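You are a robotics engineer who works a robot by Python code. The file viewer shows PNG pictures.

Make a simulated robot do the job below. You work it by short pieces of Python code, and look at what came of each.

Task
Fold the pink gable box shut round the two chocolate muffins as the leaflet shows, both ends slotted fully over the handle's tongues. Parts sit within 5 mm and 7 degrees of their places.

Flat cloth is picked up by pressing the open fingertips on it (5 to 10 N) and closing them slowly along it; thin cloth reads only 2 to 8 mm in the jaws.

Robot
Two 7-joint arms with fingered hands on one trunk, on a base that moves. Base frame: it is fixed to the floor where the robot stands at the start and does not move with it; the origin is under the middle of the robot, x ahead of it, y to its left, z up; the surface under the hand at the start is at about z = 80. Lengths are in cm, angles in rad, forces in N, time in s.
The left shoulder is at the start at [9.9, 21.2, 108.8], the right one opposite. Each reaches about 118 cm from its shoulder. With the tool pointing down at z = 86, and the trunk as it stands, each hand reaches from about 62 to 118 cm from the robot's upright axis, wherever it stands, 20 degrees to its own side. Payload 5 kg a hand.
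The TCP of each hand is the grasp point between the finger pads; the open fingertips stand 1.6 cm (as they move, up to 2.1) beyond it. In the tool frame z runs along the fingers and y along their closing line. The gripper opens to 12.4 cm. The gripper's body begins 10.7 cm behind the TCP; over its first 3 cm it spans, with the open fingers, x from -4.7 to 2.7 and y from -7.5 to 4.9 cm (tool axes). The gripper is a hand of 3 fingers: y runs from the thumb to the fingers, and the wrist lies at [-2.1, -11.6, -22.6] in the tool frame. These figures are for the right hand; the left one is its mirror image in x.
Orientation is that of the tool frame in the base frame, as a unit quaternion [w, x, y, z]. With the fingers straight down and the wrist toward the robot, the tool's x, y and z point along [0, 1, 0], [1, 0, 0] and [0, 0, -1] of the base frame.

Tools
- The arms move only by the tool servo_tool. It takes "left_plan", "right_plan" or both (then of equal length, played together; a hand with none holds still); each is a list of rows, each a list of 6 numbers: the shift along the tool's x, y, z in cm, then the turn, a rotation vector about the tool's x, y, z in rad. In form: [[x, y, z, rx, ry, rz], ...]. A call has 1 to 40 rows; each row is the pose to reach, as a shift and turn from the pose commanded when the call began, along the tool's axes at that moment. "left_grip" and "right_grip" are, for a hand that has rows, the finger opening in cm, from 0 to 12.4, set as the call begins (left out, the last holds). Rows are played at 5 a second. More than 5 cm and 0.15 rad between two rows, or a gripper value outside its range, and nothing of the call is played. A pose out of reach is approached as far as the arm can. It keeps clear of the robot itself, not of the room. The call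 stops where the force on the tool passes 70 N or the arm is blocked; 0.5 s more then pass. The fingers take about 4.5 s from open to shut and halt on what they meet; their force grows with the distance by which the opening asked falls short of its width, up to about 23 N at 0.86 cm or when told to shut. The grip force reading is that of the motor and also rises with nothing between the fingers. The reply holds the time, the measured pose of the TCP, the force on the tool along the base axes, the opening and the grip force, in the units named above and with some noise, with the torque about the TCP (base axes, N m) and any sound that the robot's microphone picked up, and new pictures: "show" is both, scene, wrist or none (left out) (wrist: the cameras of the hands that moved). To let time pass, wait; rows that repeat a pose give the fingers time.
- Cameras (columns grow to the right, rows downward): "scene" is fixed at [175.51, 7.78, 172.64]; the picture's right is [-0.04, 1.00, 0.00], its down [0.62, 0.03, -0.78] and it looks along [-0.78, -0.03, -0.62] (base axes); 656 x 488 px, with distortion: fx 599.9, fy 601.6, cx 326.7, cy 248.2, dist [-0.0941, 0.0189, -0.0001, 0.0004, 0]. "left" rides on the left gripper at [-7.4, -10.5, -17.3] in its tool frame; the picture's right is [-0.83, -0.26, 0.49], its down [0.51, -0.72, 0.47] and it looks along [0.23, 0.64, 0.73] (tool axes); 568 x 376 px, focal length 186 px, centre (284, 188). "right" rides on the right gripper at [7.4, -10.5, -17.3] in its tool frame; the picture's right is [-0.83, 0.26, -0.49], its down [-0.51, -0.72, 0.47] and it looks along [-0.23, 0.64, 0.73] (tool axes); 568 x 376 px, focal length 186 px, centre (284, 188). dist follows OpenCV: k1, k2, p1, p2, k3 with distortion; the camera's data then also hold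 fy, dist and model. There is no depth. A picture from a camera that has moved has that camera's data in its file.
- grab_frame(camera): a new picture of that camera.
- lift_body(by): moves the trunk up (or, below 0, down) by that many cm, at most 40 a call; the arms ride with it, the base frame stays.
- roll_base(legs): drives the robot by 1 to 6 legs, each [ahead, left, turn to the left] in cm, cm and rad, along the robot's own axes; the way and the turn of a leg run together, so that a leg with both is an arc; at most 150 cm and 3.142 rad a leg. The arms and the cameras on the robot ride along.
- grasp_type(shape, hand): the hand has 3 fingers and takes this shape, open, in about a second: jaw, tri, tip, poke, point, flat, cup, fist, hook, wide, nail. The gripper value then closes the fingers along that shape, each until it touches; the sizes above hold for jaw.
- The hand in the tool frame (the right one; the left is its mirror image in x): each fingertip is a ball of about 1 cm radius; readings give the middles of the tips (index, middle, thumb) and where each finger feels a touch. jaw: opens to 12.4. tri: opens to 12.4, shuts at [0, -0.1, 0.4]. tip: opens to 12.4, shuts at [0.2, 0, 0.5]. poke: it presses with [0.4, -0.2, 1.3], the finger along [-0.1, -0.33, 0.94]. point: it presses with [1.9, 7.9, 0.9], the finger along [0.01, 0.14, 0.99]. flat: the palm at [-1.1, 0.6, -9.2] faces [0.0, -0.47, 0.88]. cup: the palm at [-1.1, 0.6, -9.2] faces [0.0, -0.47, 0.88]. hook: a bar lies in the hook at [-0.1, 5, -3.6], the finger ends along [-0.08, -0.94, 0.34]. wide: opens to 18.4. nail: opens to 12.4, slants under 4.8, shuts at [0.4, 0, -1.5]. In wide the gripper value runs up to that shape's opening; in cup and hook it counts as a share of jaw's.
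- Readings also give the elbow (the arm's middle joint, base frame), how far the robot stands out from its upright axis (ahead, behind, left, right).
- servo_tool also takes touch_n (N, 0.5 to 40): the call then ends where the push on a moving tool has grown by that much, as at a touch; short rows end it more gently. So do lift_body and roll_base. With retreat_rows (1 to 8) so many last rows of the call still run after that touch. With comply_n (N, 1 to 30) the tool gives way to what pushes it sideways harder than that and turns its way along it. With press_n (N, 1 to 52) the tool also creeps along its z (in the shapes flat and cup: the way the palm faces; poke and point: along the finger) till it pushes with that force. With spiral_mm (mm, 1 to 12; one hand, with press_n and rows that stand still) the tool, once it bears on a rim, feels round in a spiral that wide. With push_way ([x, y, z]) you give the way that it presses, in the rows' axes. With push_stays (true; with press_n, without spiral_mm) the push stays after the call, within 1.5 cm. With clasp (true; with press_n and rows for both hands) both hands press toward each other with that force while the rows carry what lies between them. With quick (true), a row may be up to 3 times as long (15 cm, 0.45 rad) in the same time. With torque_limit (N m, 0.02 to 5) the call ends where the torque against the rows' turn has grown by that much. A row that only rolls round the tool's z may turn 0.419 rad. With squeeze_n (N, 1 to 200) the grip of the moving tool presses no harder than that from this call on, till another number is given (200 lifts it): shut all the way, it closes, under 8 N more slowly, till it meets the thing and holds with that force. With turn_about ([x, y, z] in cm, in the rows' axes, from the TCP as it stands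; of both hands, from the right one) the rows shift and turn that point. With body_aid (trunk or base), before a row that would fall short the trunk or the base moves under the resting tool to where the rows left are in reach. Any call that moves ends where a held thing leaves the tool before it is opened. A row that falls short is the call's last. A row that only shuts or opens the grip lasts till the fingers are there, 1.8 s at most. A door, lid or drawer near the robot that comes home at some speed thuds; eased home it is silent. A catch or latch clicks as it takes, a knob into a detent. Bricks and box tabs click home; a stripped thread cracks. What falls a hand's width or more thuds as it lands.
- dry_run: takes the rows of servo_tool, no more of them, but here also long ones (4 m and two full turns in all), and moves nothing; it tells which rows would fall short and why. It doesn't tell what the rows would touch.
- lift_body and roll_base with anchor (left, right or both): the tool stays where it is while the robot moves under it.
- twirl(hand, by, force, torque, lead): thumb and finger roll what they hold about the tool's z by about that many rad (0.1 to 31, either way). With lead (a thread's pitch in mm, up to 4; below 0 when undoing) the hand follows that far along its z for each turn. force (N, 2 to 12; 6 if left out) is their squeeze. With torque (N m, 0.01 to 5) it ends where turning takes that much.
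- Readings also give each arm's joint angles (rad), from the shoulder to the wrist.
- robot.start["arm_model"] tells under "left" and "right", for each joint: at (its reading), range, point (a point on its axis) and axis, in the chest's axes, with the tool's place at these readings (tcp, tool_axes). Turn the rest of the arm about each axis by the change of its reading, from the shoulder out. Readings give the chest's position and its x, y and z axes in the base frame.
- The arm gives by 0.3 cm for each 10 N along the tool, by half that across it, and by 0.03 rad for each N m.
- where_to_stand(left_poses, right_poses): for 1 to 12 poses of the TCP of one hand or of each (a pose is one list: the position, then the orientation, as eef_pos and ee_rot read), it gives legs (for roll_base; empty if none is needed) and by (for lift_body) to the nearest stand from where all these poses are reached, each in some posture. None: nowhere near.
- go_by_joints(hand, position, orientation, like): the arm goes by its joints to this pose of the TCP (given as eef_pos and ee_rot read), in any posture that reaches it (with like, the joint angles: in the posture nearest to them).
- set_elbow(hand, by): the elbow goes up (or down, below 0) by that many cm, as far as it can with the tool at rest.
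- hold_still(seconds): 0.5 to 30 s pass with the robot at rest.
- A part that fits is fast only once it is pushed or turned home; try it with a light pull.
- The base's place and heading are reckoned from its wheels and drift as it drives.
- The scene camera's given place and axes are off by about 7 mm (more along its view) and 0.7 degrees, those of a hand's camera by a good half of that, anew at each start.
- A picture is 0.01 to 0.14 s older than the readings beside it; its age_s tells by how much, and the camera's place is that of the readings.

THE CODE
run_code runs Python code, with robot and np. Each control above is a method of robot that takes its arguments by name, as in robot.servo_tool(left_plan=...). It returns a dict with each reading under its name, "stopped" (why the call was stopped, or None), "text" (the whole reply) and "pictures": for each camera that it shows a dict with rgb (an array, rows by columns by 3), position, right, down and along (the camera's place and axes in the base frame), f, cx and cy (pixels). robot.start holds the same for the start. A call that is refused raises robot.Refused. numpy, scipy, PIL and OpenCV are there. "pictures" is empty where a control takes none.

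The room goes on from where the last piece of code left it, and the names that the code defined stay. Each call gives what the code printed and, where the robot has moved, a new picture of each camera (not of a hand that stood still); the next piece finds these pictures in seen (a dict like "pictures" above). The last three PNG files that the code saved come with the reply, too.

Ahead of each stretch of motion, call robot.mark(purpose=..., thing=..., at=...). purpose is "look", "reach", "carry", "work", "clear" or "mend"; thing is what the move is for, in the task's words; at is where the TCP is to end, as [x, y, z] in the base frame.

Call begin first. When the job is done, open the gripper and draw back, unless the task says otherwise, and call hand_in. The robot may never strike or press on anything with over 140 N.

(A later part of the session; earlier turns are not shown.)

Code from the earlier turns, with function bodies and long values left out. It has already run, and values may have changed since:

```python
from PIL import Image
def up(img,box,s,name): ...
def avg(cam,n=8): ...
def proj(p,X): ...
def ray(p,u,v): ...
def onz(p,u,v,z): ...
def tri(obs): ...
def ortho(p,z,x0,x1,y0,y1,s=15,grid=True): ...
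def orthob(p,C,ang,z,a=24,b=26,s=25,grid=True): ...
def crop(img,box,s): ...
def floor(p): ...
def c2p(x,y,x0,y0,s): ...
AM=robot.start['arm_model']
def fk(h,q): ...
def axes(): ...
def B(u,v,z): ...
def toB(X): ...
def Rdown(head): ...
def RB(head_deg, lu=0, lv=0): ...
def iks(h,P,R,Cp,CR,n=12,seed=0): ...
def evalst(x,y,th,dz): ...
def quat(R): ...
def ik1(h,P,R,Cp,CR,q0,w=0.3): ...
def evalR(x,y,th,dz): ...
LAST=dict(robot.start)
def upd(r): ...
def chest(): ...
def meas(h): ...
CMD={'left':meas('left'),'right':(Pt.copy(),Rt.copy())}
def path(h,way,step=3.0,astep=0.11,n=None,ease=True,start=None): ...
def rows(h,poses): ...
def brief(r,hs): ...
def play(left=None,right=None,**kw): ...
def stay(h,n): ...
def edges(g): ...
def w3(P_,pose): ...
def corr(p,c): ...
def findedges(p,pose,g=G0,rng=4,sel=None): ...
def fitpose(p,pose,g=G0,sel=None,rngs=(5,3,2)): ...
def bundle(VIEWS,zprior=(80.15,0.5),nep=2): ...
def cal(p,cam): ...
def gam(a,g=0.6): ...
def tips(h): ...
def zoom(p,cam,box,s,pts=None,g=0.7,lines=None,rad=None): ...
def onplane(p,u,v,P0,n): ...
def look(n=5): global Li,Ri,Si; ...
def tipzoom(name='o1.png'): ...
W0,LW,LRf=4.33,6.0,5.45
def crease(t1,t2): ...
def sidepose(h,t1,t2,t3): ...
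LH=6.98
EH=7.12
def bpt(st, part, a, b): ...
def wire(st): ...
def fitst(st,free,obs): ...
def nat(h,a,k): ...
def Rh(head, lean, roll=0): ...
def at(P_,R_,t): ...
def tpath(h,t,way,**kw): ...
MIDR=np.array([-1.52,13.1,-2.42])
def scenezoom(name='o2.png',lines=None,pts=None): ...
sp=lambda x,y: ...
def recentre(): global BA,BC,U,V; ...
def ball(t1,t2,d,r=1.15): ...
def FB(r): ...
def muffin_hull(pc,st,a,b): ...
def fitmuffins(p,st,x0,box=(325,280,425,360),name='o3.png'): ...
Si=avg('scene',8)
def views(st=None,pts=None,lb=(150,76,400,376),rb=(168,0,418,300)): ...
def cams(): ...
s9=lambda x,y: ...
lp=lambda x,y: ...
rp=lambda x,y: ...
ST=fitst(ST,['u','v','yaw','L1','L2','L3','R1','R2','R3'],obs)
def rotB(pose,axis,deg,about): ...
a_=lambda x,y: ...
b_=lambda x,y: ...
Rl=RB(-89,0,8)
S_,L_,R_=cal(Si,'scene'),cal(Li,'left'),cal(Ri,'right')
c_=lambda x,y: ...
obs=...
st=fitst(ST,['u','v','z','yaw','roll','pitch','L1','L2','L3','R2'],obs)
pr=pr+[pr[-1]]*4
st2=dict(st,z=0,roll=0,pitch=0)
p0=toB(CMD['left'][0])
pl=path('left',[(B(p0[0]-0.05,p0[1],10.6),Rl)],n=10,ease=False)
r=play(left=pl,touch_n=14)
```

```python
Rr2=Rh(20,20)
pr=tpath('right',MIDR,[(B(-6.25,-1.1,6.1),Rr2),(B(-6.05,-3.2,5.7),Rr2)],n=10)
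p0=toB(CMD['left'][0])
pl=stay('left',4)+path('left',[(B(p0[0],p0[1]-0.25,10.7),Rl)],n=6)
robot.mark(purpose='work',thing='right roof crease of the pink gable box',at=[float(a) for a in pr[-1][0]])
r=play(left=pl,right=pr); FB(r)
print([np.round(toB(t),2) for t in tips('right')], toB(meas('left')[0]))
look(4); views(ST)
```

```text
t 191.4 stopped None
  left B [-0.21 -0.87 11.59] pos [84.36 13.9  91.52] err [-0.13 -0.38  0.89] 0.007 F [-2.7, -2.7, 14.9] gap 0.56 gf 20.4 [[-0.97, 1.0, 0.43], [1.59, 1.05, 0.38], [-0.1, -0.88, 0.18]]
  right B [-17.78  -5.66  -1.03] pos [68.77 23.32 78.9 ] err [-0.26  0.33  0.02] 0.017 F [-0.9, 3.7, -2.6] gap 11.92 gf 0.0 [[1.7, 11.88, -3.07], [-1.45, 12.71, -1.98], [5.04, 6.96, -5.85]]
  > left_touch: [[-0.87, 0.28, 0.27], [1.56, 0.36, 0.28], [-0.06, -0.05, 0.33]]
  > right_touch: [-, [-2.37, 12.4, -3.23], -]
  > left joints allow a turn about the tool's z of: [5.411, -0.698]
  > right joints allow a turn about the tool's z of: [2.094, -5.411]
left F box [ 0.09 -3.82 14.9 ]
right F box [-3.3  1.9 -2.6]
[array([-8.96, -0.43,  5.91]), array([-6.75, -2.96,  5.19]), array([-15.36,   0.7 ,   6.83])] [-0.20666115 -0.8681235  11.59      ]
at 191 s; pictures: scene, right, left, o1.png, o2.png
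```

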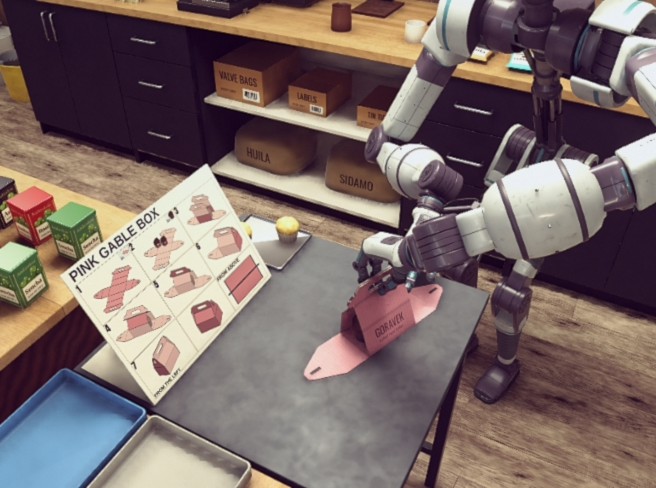

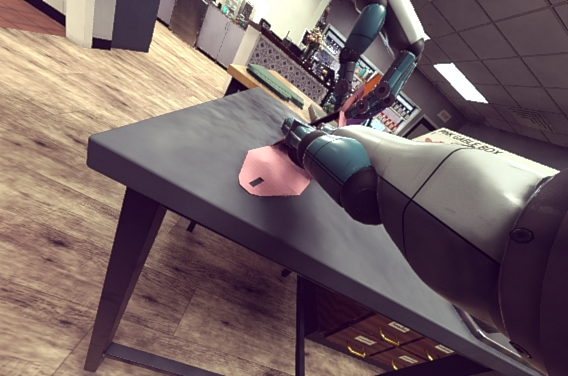

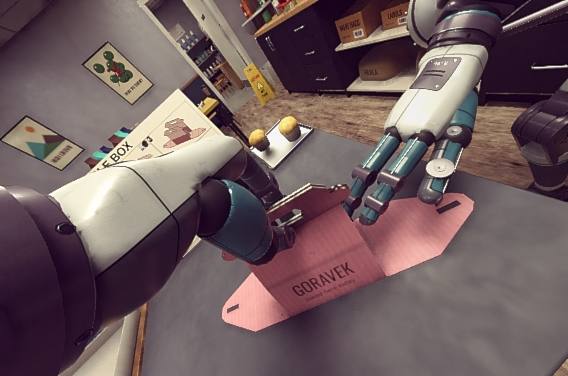

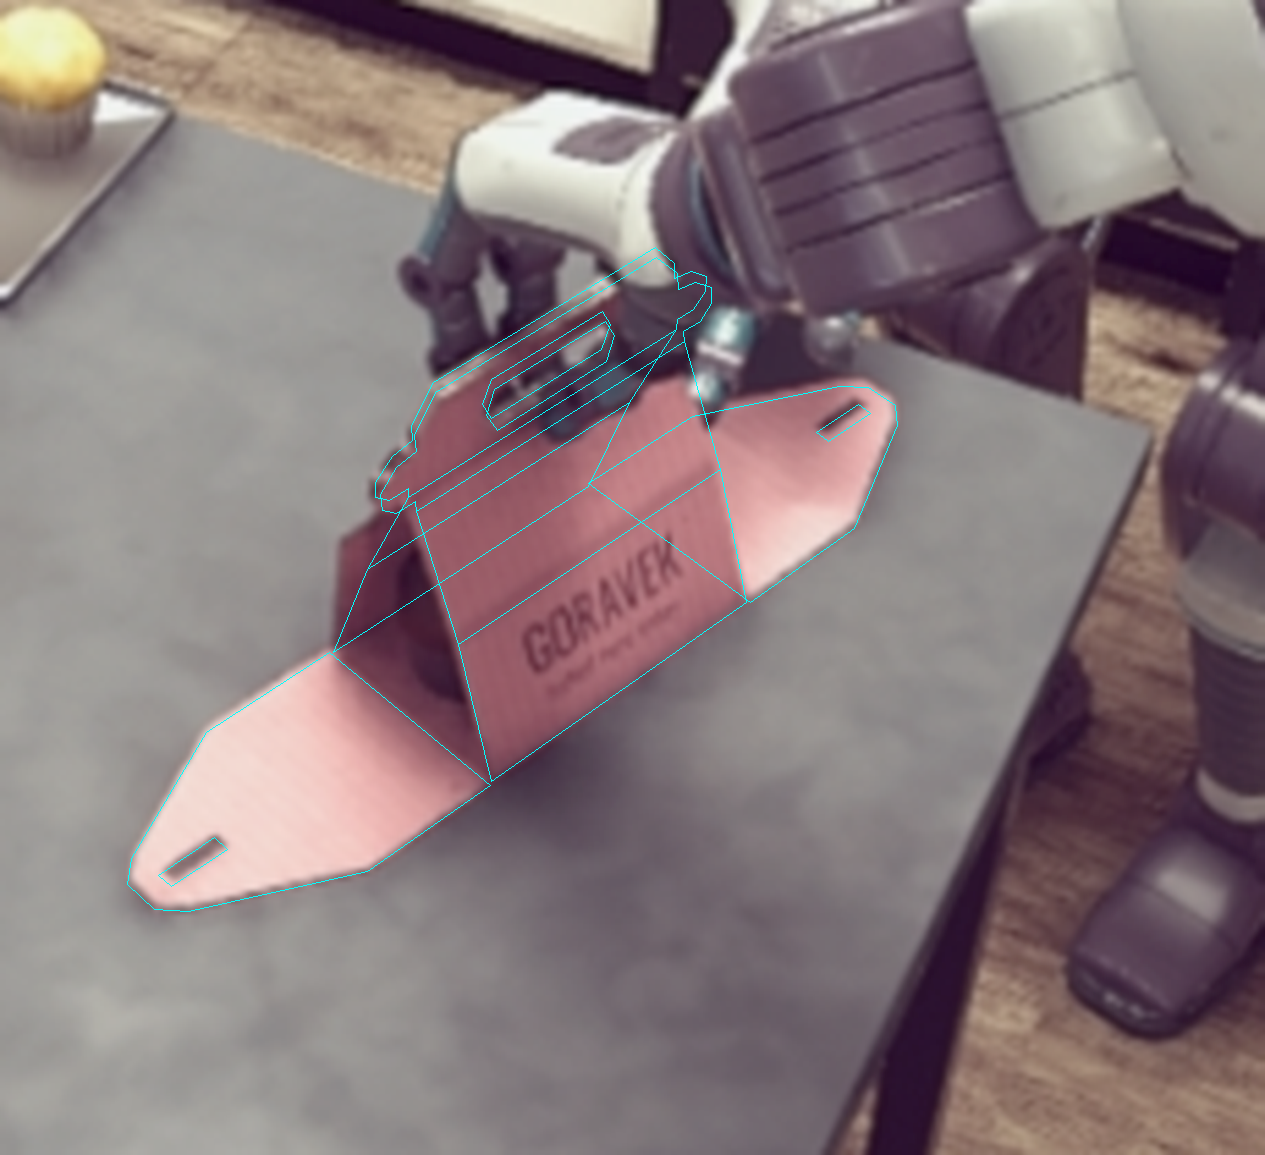

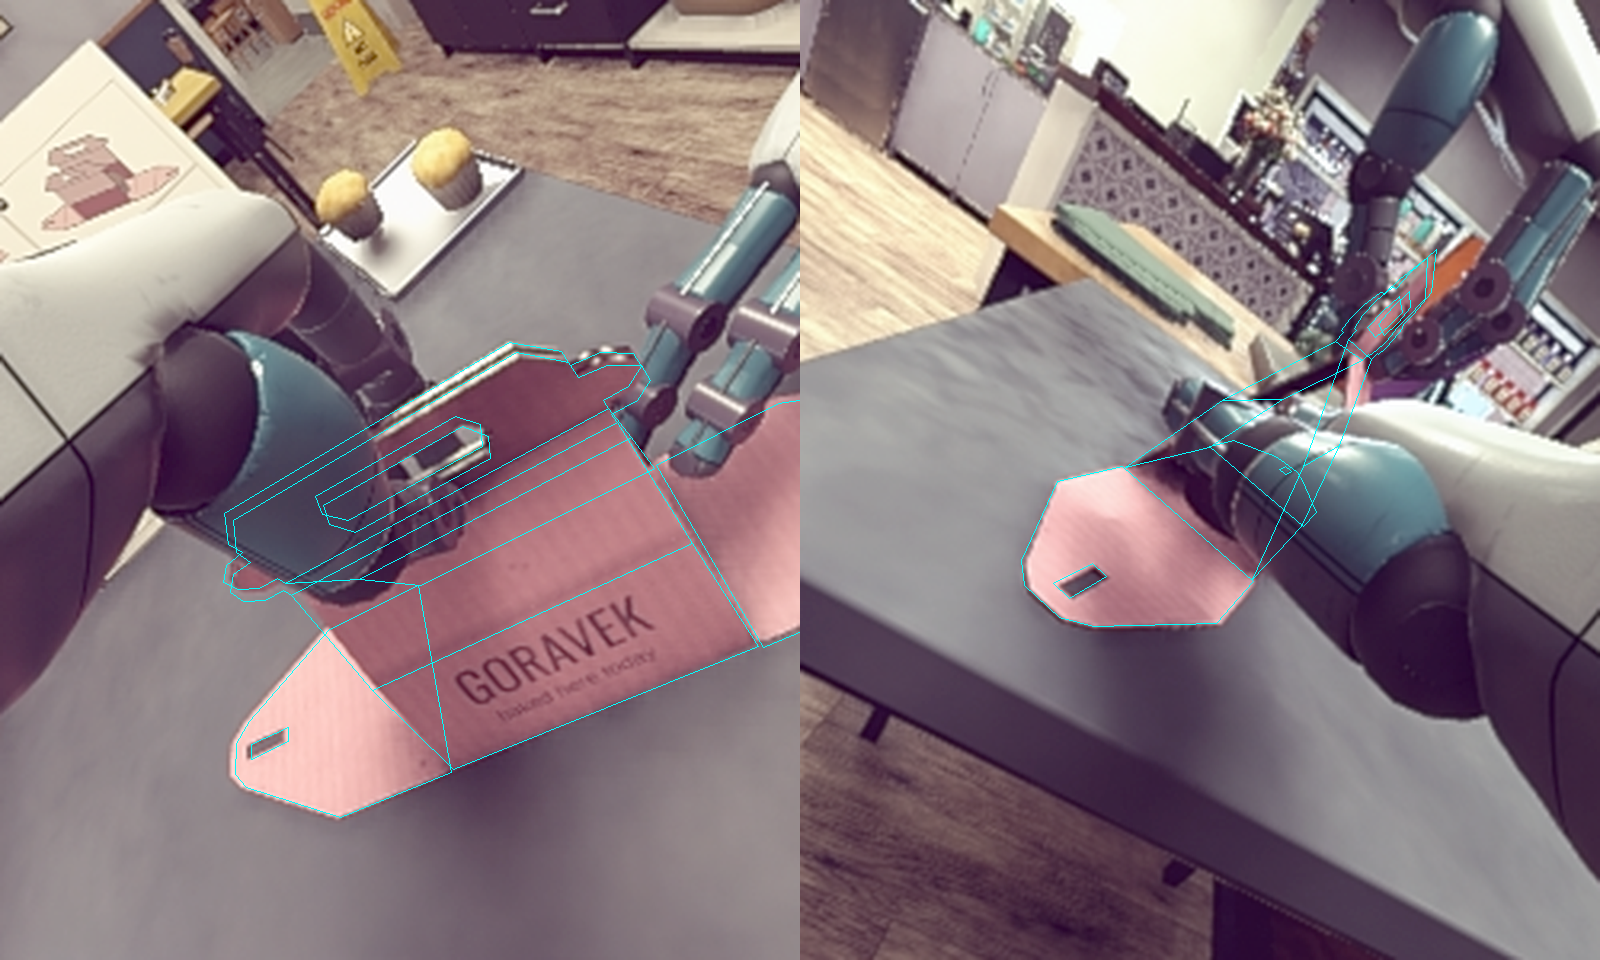

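```python
Rr3=Rh(26,20)
pr1=tpath('right',MIDR,[(B(-6.5,-1.5,6.25),Rh(22,20)),(B(-6.3,0.3,6.35),Rh(25,20))],n=5)
c0=CMD['right']; CMD['right']=pr1[-1]
pr2=tpath('right',MIDR,[(B(-6.15,1.3,6.1),Rr3),(B(-5.9,3.5,5.9),Rr3)],n=8); CMD['right']=c0
p0=toB(CMD['left'][0])
pl=stay('left',7)+path('left',[(B(p0[0],0.0,10.55),Rl)],n=6)
robot.mark(purpose='work',thing='left roof crease of the pink gable box',at=[float(a) for a in pr2[-1][0]])
r=play(left=pl,right=pr1+pr2); FB(r)
print([np.round(toB(t),2) for t in tips('right')], toB(meas('left')[0]))
look(4); views(ST)
```

```text
t 194.6 stopped None
  left B [-0.07 -0.02 10.96] pos [85.07 14.39 90.89] err [ 0.21 -0.24  0.41] 0.007 F [3.5, 3.0, 8.7] gap 0.52 gf 20.1 [[-0.92, 0.94, 0.49], [1.59, 1.05, 0.38], [0.01, -0.9, 0.17]]
  right B [-17.12  -0.24  -0.95] pos [73.15 26.58 78.98] err [-0.21  0.12 -0.1 ] 0.014 F [-2.6, -3.5, -3.3] gap 11.92 gf 0.0 [[1.7, 11.88, -3.07], [-1.58, 13.02, -2.22], [5.04, 6.96, -5.85]]
  > left_touch: [[-0.89, 0.11, 0.32], [1.67, 0.26, 0.42], [-0.03, -0.28, 0.26]]
  > right_touch: [-, [-1.04, 13.76, -2.72], -]
  > left joints allow a turn about the tool's z of: [5.411, -0.698]
  > right joints allow a turn about the tool's z of: [2.094, -5.236]
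left F box [0.24 4.6  8.7 ]
right F box [ 0.74 -4.3  -3.3 ]
[array([-8.67,  5.59,  5.99]), array([-6.04,  3.21,  5.55]), array([-15.14,   6.21,   6.96])] [-0.07176892 -0.01606477 10.96      ]
at 195 s; pictures: scene, right, left, o1.png, o2.png
```

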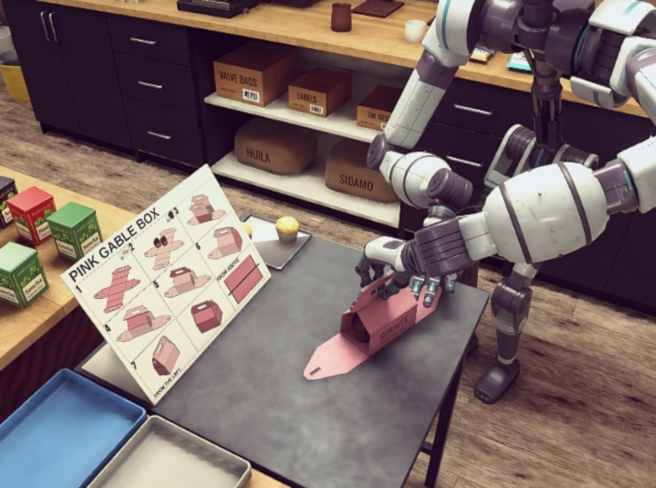

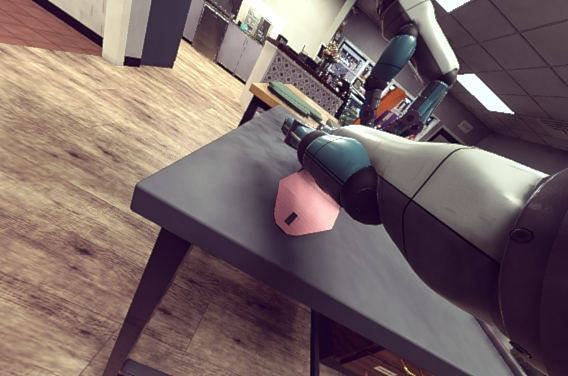

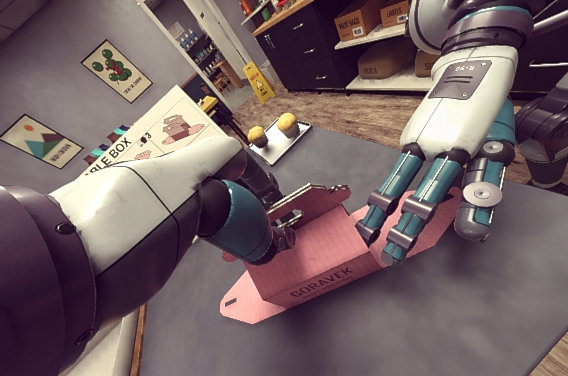

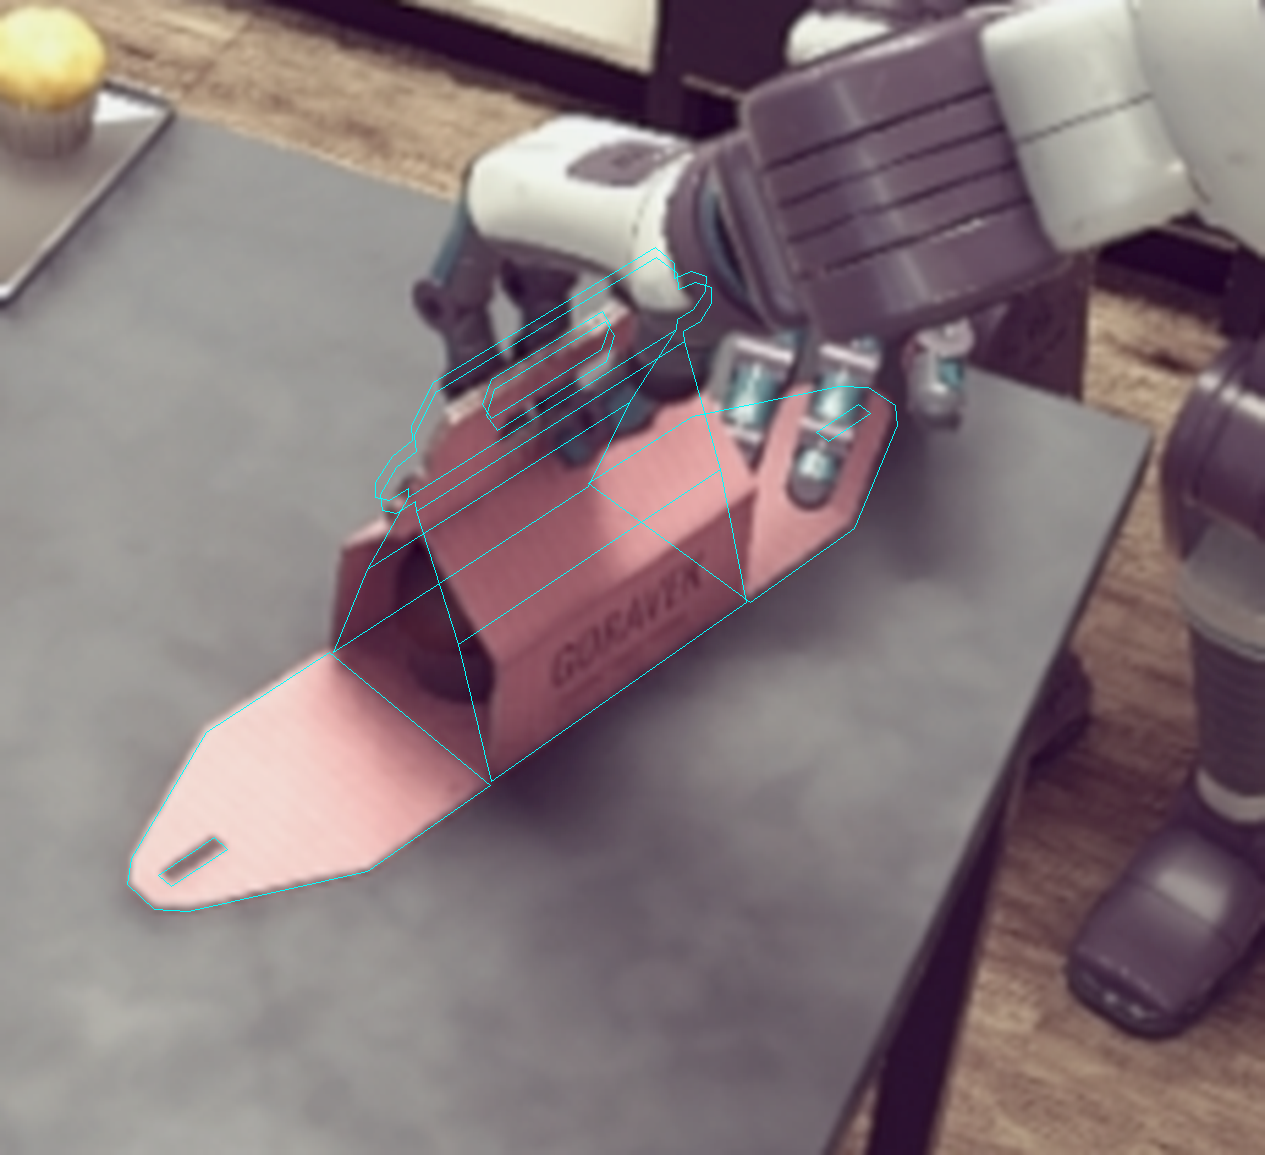

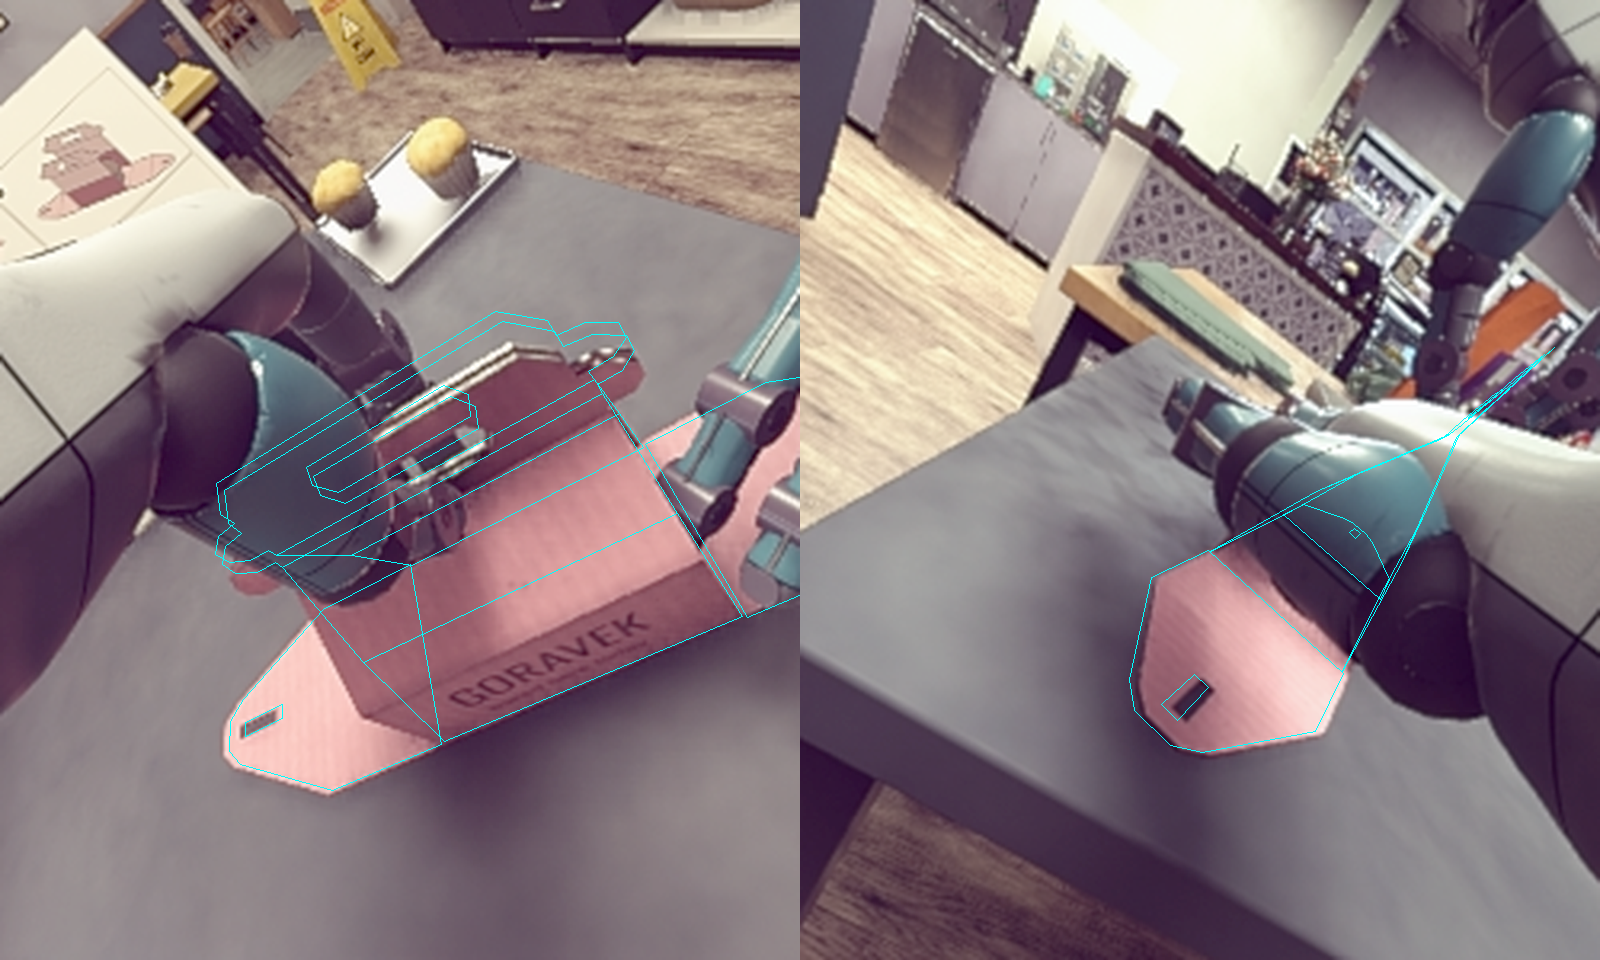

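```python
def arcpt(sgn,phi,rho,v=0,rad=1.2,z0=0.15):
    t=np.radians(phi); return B(sgn*(EH+rho*np.cos(t)+rad*np.sin(t)),v,z0+rho*np.sin(t)-rad*np.cos(t))
Cp,CR=chest()
q0=np.array(LAST['right_joint angles']); print(q0, AM['right']['range'])
for head,lean in[(26,20),(26,30),(45,20),(45,30),(60,25)]:
    R=Rh(head,lean); q=q0
    out=[]
    for P in [B(-22.5,-2,1.5),B(-18.3,0,1.5),arcpt(-1,45,9.5),arcpt(-1,90,7.8)]:
        e,m,q,el=ik1('right',*at(P,R,MIDR),Cp,CR,q); out.append((round(e,2),round(m,2),np.round(q,2).tolist(),np.round(el).tolist()))
    print(head,lean); [print('   ',o) for o in out]
    pl=[at(P,R,MIDR) for P in [B(-12,0,6.5),B(-22.5,-2,5),B(-22.5,-2,1.5),B(-18.3,0,1.5),arcpt(-1,45,9.5),arcpt(-1,90,7.8)]]
    print(robot.dry_run(right_plan=rows('right',pl))['text'].split('\n')[0])
for head,lean in[(95,10),(105,10),(105,-10),(120,0),(120,-20)]:
    R=Rh(head,lean); q=q0
    out=[]
    for P in [B(18,-6,1.5),B(18.3,0,1.5),arcpt(1,45,9.5),arcpt(1,90,7.8)]:
        e,m,q,el=ik1('right',*at(P,R,MIDR),Cp,CR,q); p,_=at(P,R,MIDR); out.append((round(e,2),round(m,2),np.round(q,2).tolist(),np.round(toB(el)).tolist(),np.round(toB(p+R@[-2.1,-11.6,-22.6])).tolist()))
    print(head,lean); [print('   ',o) for o in out]
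    pl=[at(B(-12,0,6.5),Rr3,MIDR),at(B(-5,-10,6.5),Rh(60,15),MIDR)]+[at(P,R,MIDR) for P in [B(18,-8,1.5),B(18.3,0,1.5),arcpt(1,45,9.5),arcpt(1,90,7.8)]]
    print(robot.dry_run(right_plan=rows('right',pl))['text'].split('\n')[0])
for P in [(70.3,-10,80),(107.8,-27.8,80),(64,-23,107),(101.5,-41,106.5),(67.6,-8.2,81),(53.4,-1.7,81),(55,-7.6,86)]: print(np.round(toB(np.array(P)),1))
```

```text
[ 0.63   0.353 -0.909  2.168 -0.197 -1.175  0.677] [[-1.15192, 2.96706], [-0.40143, 2.56563], [-2.56563, 2.56563], [0.03491, 2.51327], [-2.86234, 2.86234], [-2.00713, 2.00713], [-3.00197, 3.00197]]
26 20
    (np.float64(0.0), np.float64(0.15), [0.2, 0.46, -0.89, 2.36, -0.48, -1.03, 0.67], [-3.0, 29.0, 83.0])
    (np.float64(0.0), np.float64(0.22), [0.28, 0.4, -0.87, 2.3, -0.41, -1.05, 0.63], [2.0, 29.0, 81.0])
    (np.float64(0.0), np.float64(0.18), [0.39, 0.38, -0.85, 2.34, -0.3, -1.16, 0.58], [6.0, 26.0, 81.0])
    (np.float64(0.0), np.float64(0.24), [0.58, 0.41, -0.86, 2.28, -0.17, -1.2, 0.63], [11.0, 19.0, 82.0])
every row is in reach
26 30
    (np.float64(0.0), np.float64(0.25), [0.16, 0.49, -0.91, 2.26, -0.74, -0.8, 0.9], [-4.0, 29.0, 84.0])
    (np.float64(0.0), np.float64(0.31), [0.27, 0.45, -0.92, 2.21, -0.66, -0.82, 0.87], [-0.0, 28.0, 82.0])
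    (np.float64(0.0), np.float64(0.25), [0.35, 0.44, -0.89, 2.26, -0.51, -0.91, 0.76], [3.0, 25.0, 82.0])
    (np.float64(0.0), np.float64(0.3), [0.51, 0.44, -0.88, 2.21, -0.37, -0.94, 0.75], [8.0, 21.0, 82.0])
every row is in reach
45 20
    (np.float64(0.0), np.float64(0.15), [0.32, 0.68, -0.82, 2.36, -0.0, -0.8, 0.42], [-5.0, 19.0, 88.0])
    (np.float64(0.0), np.float64(0.22), [0.43, 0.63, -0.85, 2.3, 0.06, -0.83, 0.41], [-0.0, 17.0, 86.0])
    (np.float64(0.0), np.float64(0.19), [0.59, 0.66, -0.89, 2.32, 0.15, -0.91, 0.47], [4.0, 12.0, 88.0])
    (np.float64(0.0), np.float64(0.27), [0.78, 0.68, -0.93, 2.24, 0.27, -0.9, 0.5], [8.0, 7.0, 91.0])
every row is in reach
45 30
    (np.float64(0.0), np.float64(0.25), [0.26, 0.69, -0.83, 2.27, -0.22, -0.52, 0.57], [-6.0, 20.0, 88.0])
    (np.float64(0.0), np.float64(0.31), [0.35, 0.63, -0.83, 2.21, -0.11, -0.54, 0.49], [-2.0, 19.0, 86.0])
    (np.float64(0.0), np.float64(0.26), [0.45, 0.63, -0.81, 2.25, 0.03, -0.63, 0.44], [0.0, 16.0, 86.0])
    (np.float64(0.0), np.float64(0.33), [0.6, 0.63, -0.82, 2.18, 0.16, -0.65, 0.42], [5.0, 12.0, 87.0])
every row is in reach
60 25
    (np.float64(0.0), np.float64(0.26), [0.39, 0.79, -0.78, 2.25, 0.52, -0.52, -0.03], [-5.0, 13.0, 91.0])
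    (np.float64(0.0), np.float64(0.33), [0.48, 0.72, -0.78, 2.18, 0.6, -0.57, -0.09], [-1.0, 13.0, 89.0])
    (np.float64(0.0), np.float64(0.31), [0.61, 0.74, -0.8, 2.2, 0.65, -0.63, -0.02], [2.0, 9.0, 90.0])
    (np.float64(0.0), np.float64(0.4), [0.76, 0.73, -0.83, 2.11, 0.78, -0.64, -0.05], [6.0, 6.0, 92.0])
every row is in reach
95 10
    (np.float64(0.0), np.float64(0.56), [1.49, 0.26, -0.88, 0.59, 1.7, -1.36, -1.56], [-22.0, -42.0, 26.0], [21.0, -34.0, 17.0])
    (np.float64(0.0), np.float64(0.5), [1.51, 0.18, -0.89, 0.54, 1.68, -1.32, -1.54], [-21.0, -38.0, 26.0], [21.0, -28.0, 17.0])
    (np.float64(0.0), np.float64(0.73), [1.47, 0.34, -0.97, 0.91, 1.72, -1.28, -1.32], [-23.0, -45.0, 25.0], [18.0, -28.0, 22.0])
    (np.float64(0.0), np.float64(0.79), [1.4, 0.48, -1.0, 1.24, 1.71, -1.22, -1.14], [-26.0, -51.0, 23.0], [11.0, -28.0, 24.0])
every row is in reach
105 10
    (np.float64(1.79), np.float64(0.13), [1.65, 0.1, -1.02, 0.16, 1.82, -1.47, -1.89], [-19.0, -33.0, 31.0], [26.0, -33.0, 17.0])
    (np.float64(2.22), np.float64(0.12), [1.65, 0.03, -0.97, 0.16, 1.75, -1.42, -1.85], [-19.0, -30.0, 32.0], [26.0, -27.0, 17.0])
    (np.float64(0.0), np.float64(0.52), [1.58, 0.19, -0.99, 0.56, 1.77, -1.45, -1.61], [-20.0, -38.0, 29.0], [22.0, -27.0, 22.0])
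    (np.float64(0.0), np.float64(0.65), [1.49, 0.39, -1.05, 1.02, 1.81, -1.35, -1.37], [-23.0, -47.0, 26.0], [16.0, -27.0, 24.0])
right hand would fall short: row 3, 4, 5 (row 3: the arm is stretched; short by 1.6 cm and 0.035 rad; another posture of the arm reaches the last pose; with body_aid the robot looks for a place from which the rows are in reach)
105 -10
    (np.float64(0.01), np.float64(0.47), [1.68, 0.18, -1.18, 0.5, 1.61, -1.42, -1.56], [-18.0, -37.0, 33.0], [24.0, -26.0, 26.0])
    (np.float64(0.02), np.float64(0.31), [1.71, 0.04, -1.13, 0.34, 1.55, -1.41, -1.59], [-18.0, -30.0, 34.0], [24.0, -20.0, 26.0])
    (np.float64(0.0), np.float64(0.62), [1.71, 0.26, -1.28, 0.8, 1.67, -1.39, -1.32], [-18.0, -41.0, 34.0], [21.0, -20.0, 30.0])
    (np.float64(0.0), np.float64(0.67), [1.7, 0.41, -1.33, 1.16, 1.69, -1.34, -1.12], [-20.0, -48.0, 34.0], [14.0, -20.0, 32.0])
every row is in reach
120 0
    (np.float64(4.7), np.float64(0.12), [1.73, 0.05, -1.26, 0.16, 1.83, -1.5, -2.02], [-18.0, -31.0, 34.0], [31.0, -27.0, 22.0])
    (np.float64(5.38), np.float64(0.12), [1.72, -0.01, -1.22, 0.16, 1.78, -1.46, -1.97], [-18.0, -28.0, 34.0], [31.0, -21.0, 22.0])
    (np.float64(1.92), np.float64(0.13), [1.76, -0.02, -1.13, 0.16, 1.7, -1.57, -1.93], [-18.0, -28.0, 36.0], [28.0, -21.0, 26.0])
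    (np.float64(0.0), np.float64(0.49), [1.68, 0.24, -1.25, 0.75, 1.84, -1.51, -1.62], [-19.0, -40.0, 33.0], [21.0, -21.0, 28.0])
right hand would fall short: row 3, 4, 5 (row 3: the arm is stretched; short by 4.6 cm and 0.14 rad; another posture of the arm reaches the last pose; with body_aid the robot looks for a place from which the rows are in reach)
120 -20
    (np.float64(1.0), np.float64(0.13), [1.79, -0.03, -1.24, 0.16, 1.49, -1.48, -1.9], [-18.0, -27.0, 37.0], [27.0, -20.0, 29.0])
    (np.float64(2.05), np.float64(0.12), [1.79, -0.09, -1.22, 0.16, 1.46, -1.44, -1.84], [-18.0, -24.0, 38.0], [27.0, -14.0, 29.0])
    (np.float64(0.01), np.float64(0.47), [1.81, 0.07, -1.36, 0.52, 1.6, -1.51, -1.62], [-17.0, -32.0, 38.0], [23.0, -14.0, 33.0])
    (np.float64(0.0), np.float64(0.55), [1.82, 0.28, -1.47, 0.99, 1.68, -1.45, -1.36], [-17.0, -41.0, 38.0], [17.0, -14.0, 35.0])
right hand would fall short: row 3, 4, 5 (row 3: the arm is stretched; short by 0.7 cm and 0.017 rad; another posture of the arm reaches the last pose; with body_aid the robot looks for a place from which the rows are in reach)
[  7.4 -27.5   0.1]
[ 46.2 -12.7   0.1]
[ 12.5 -41.1  27.1]
[ 51.4 -26.3  26.6]
[  4.2 -28.2   1.1]
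[-10.3 -34.    1.1]
[ -4.9 -37.    6.1]
at 195 s; pictures: scene
```

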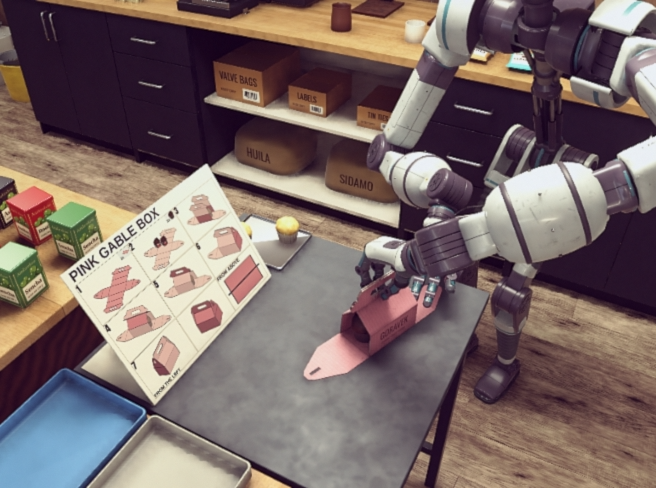

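```python
Rn=Rh(30,28)
pr1=tpath('right',MIDR,[(B(-6.5,2.0,6.0),Rr3),(B(-9.5,1.0,6.0),Rr3)],n=4,ease=False)
c0=CMD['right']; CMD['right']=pr1[-1]
pr2=tpath('right',MIDR,[(B(-19,-1.5,4.2),Rh(29,26)),(B(-22.6,-3.0,1.7),Rn)],n=7); CMD['right']=c0
pl=stay('left',1)+path('left',[(B(-0.25,0.0,9.6),Rl)],n=8); pl+= [pl[-1]]*2
robot.mark(purpose='work',thing='roofs of the pink gable box',at=[float(a) for a in pl[-1][0]])
r=play(left=pl,right=pr1+pr2); FB(r)
print([np.round(toB(t),2) for t in tips('right')], [np.round(toB(t),2) for t in tips('left')])
NOM=dict(ST,L1=90,L2=140.6,L3=90,R1=90,R2=140.6,R3=90)
look(4); views(NOM)
```

```text
t 197.8 stopped None
  left B [-0.09 -0.12 10.  ] pos [84.98 14.33 89.93] err [ 0.02 -0.2   0.4 ] 0.012 F [-0.2, 0.6, 9.7] gap 0.53 gf 20.9 [[-0.92, 0.94, 0.49], [1.59, 1.05, 0.38], [0.01, -0.9, 0.17]]
  right B [-32.57  -7.01  -6.54] pos [57.59 33.1  73.39] err [-0.2   0.05  0.05] 0.006 F [-0.2, 0.1, -0.5] gap 11.92 gf 0.0 [[1.7, 11.88, -3.07], [-1.53, 13.09, -2.34], [5.04, 6.96, -5.85]]
  > left_touch: [[-0.84, 0.16, 0.25], [1.88, 0.59, 1.13], [-0.13, -0.2, 0.44]]
  > left joints allow a turn about the tool's z of: [5.411, -0.698]
  > right joints allow a turn about the tool's z of: [0.873, -5.236]
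left F box [-0.57  0.27  9.7 ]
right F box [-0.21 -0.08 -0.5 ]
[array([-25.63,  -0.99,   1.77]), array([-22.78,  -3.06,   1.69]), array([-32.19,  -0.95,   1.9 ])] [array([-1.  , -1.13,  9.64]), array([ 1.51, -1.2 ,  9.79]), array([-0.08,  0.74,  9.7 ])]
at 198 s; pictures: scene, right, left, o1.png, o2.png
```

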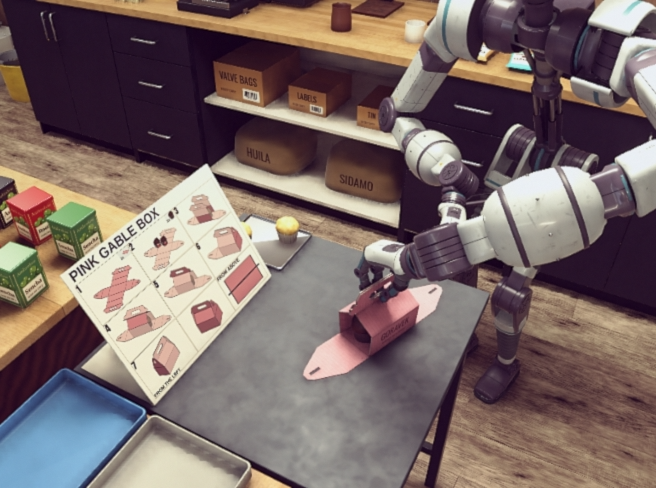

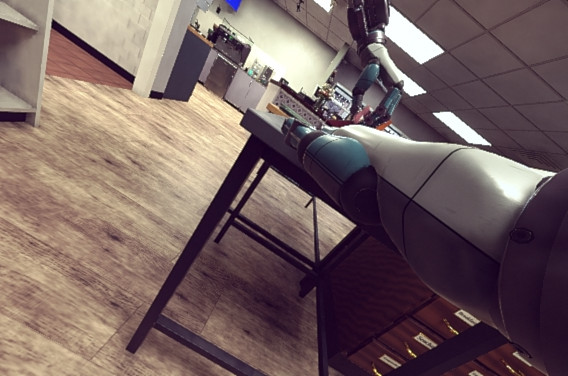

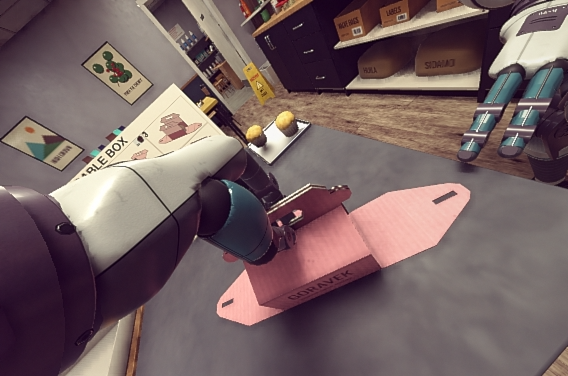

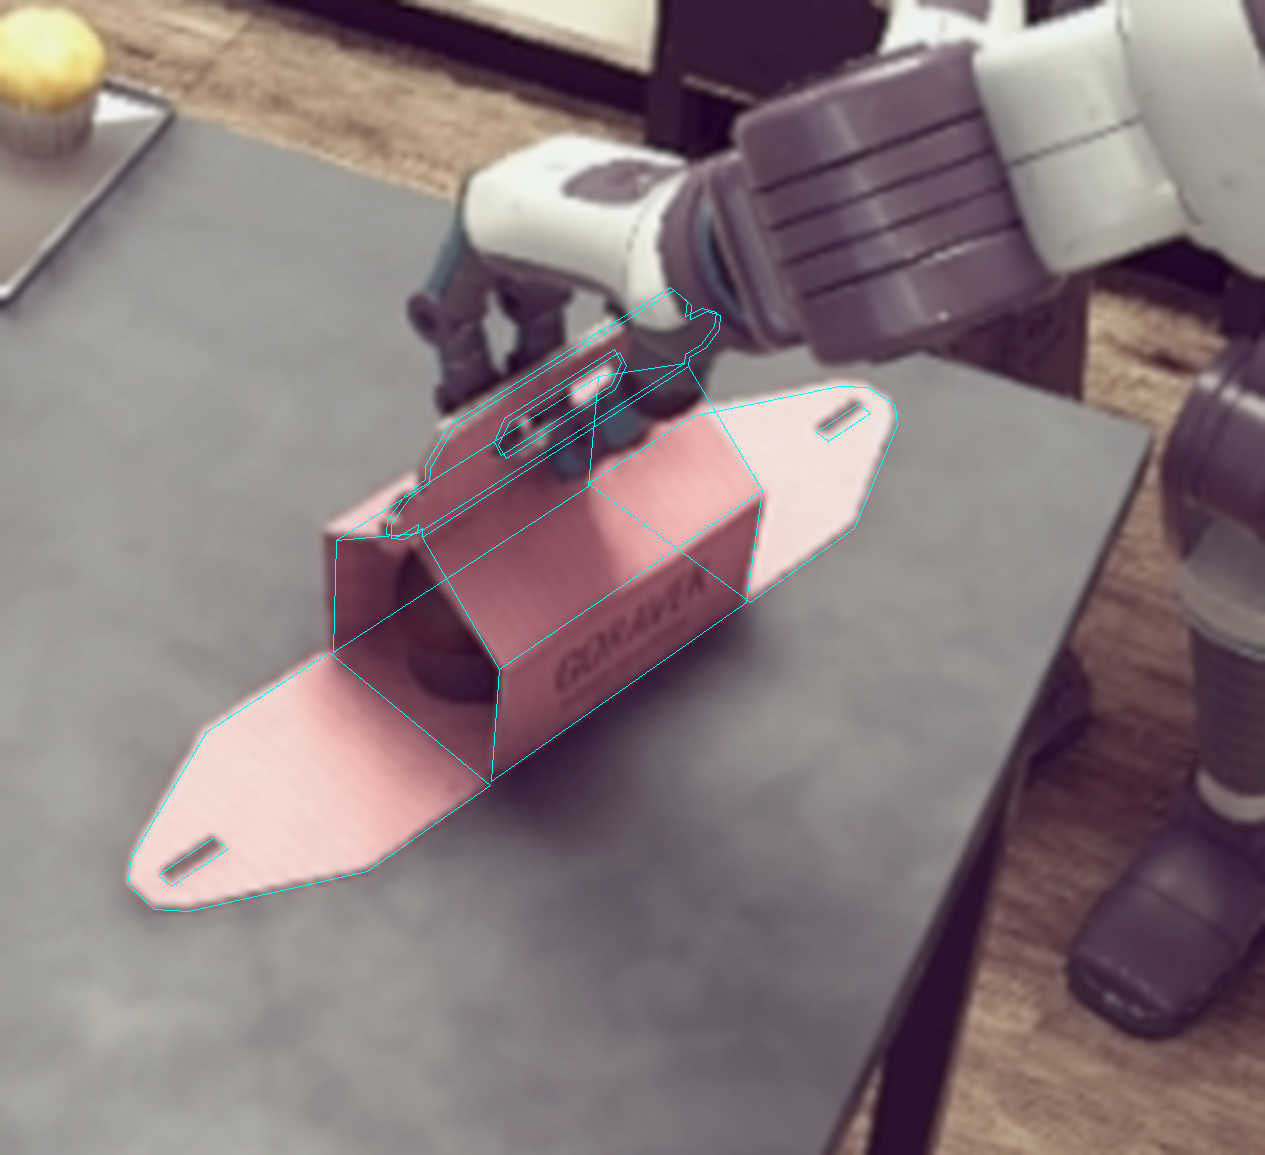

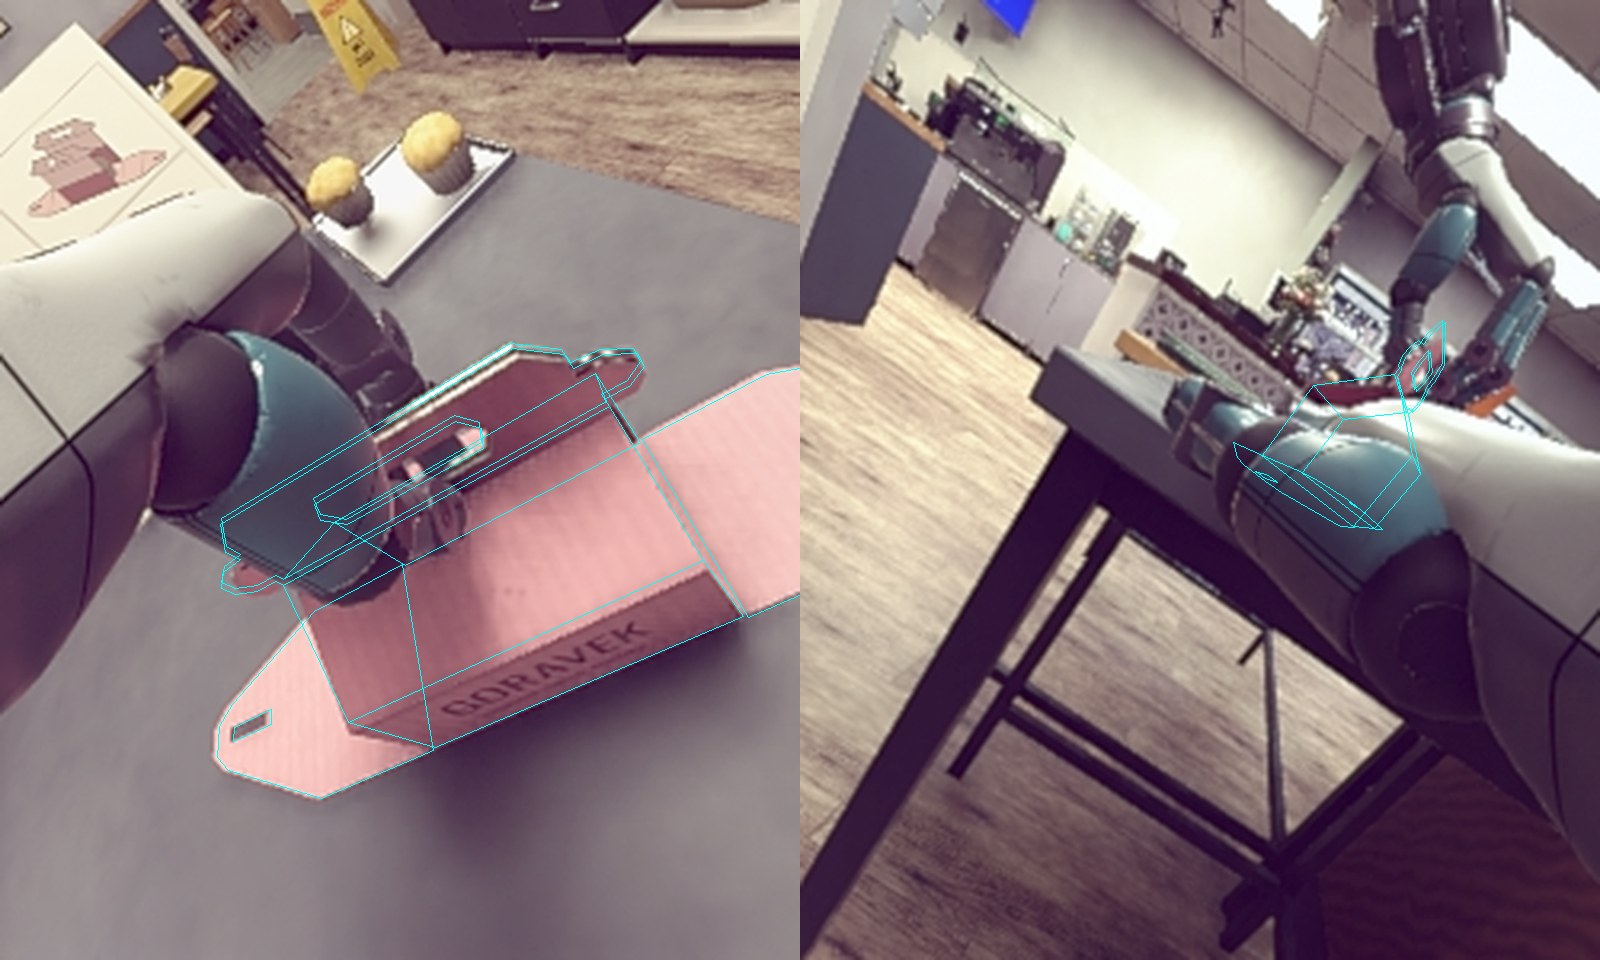

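```python
look(6)
Image.fromarray(zoom(Si,'scene',(330,280,400,365),13,g=0.5)).save('a.png')
Image.fromarray(zoom(Li,'left',(210,170,480,335),6,g=0.7)).save('c.png')
```

```text
at 198 s; pictures: a.png, c.png
```

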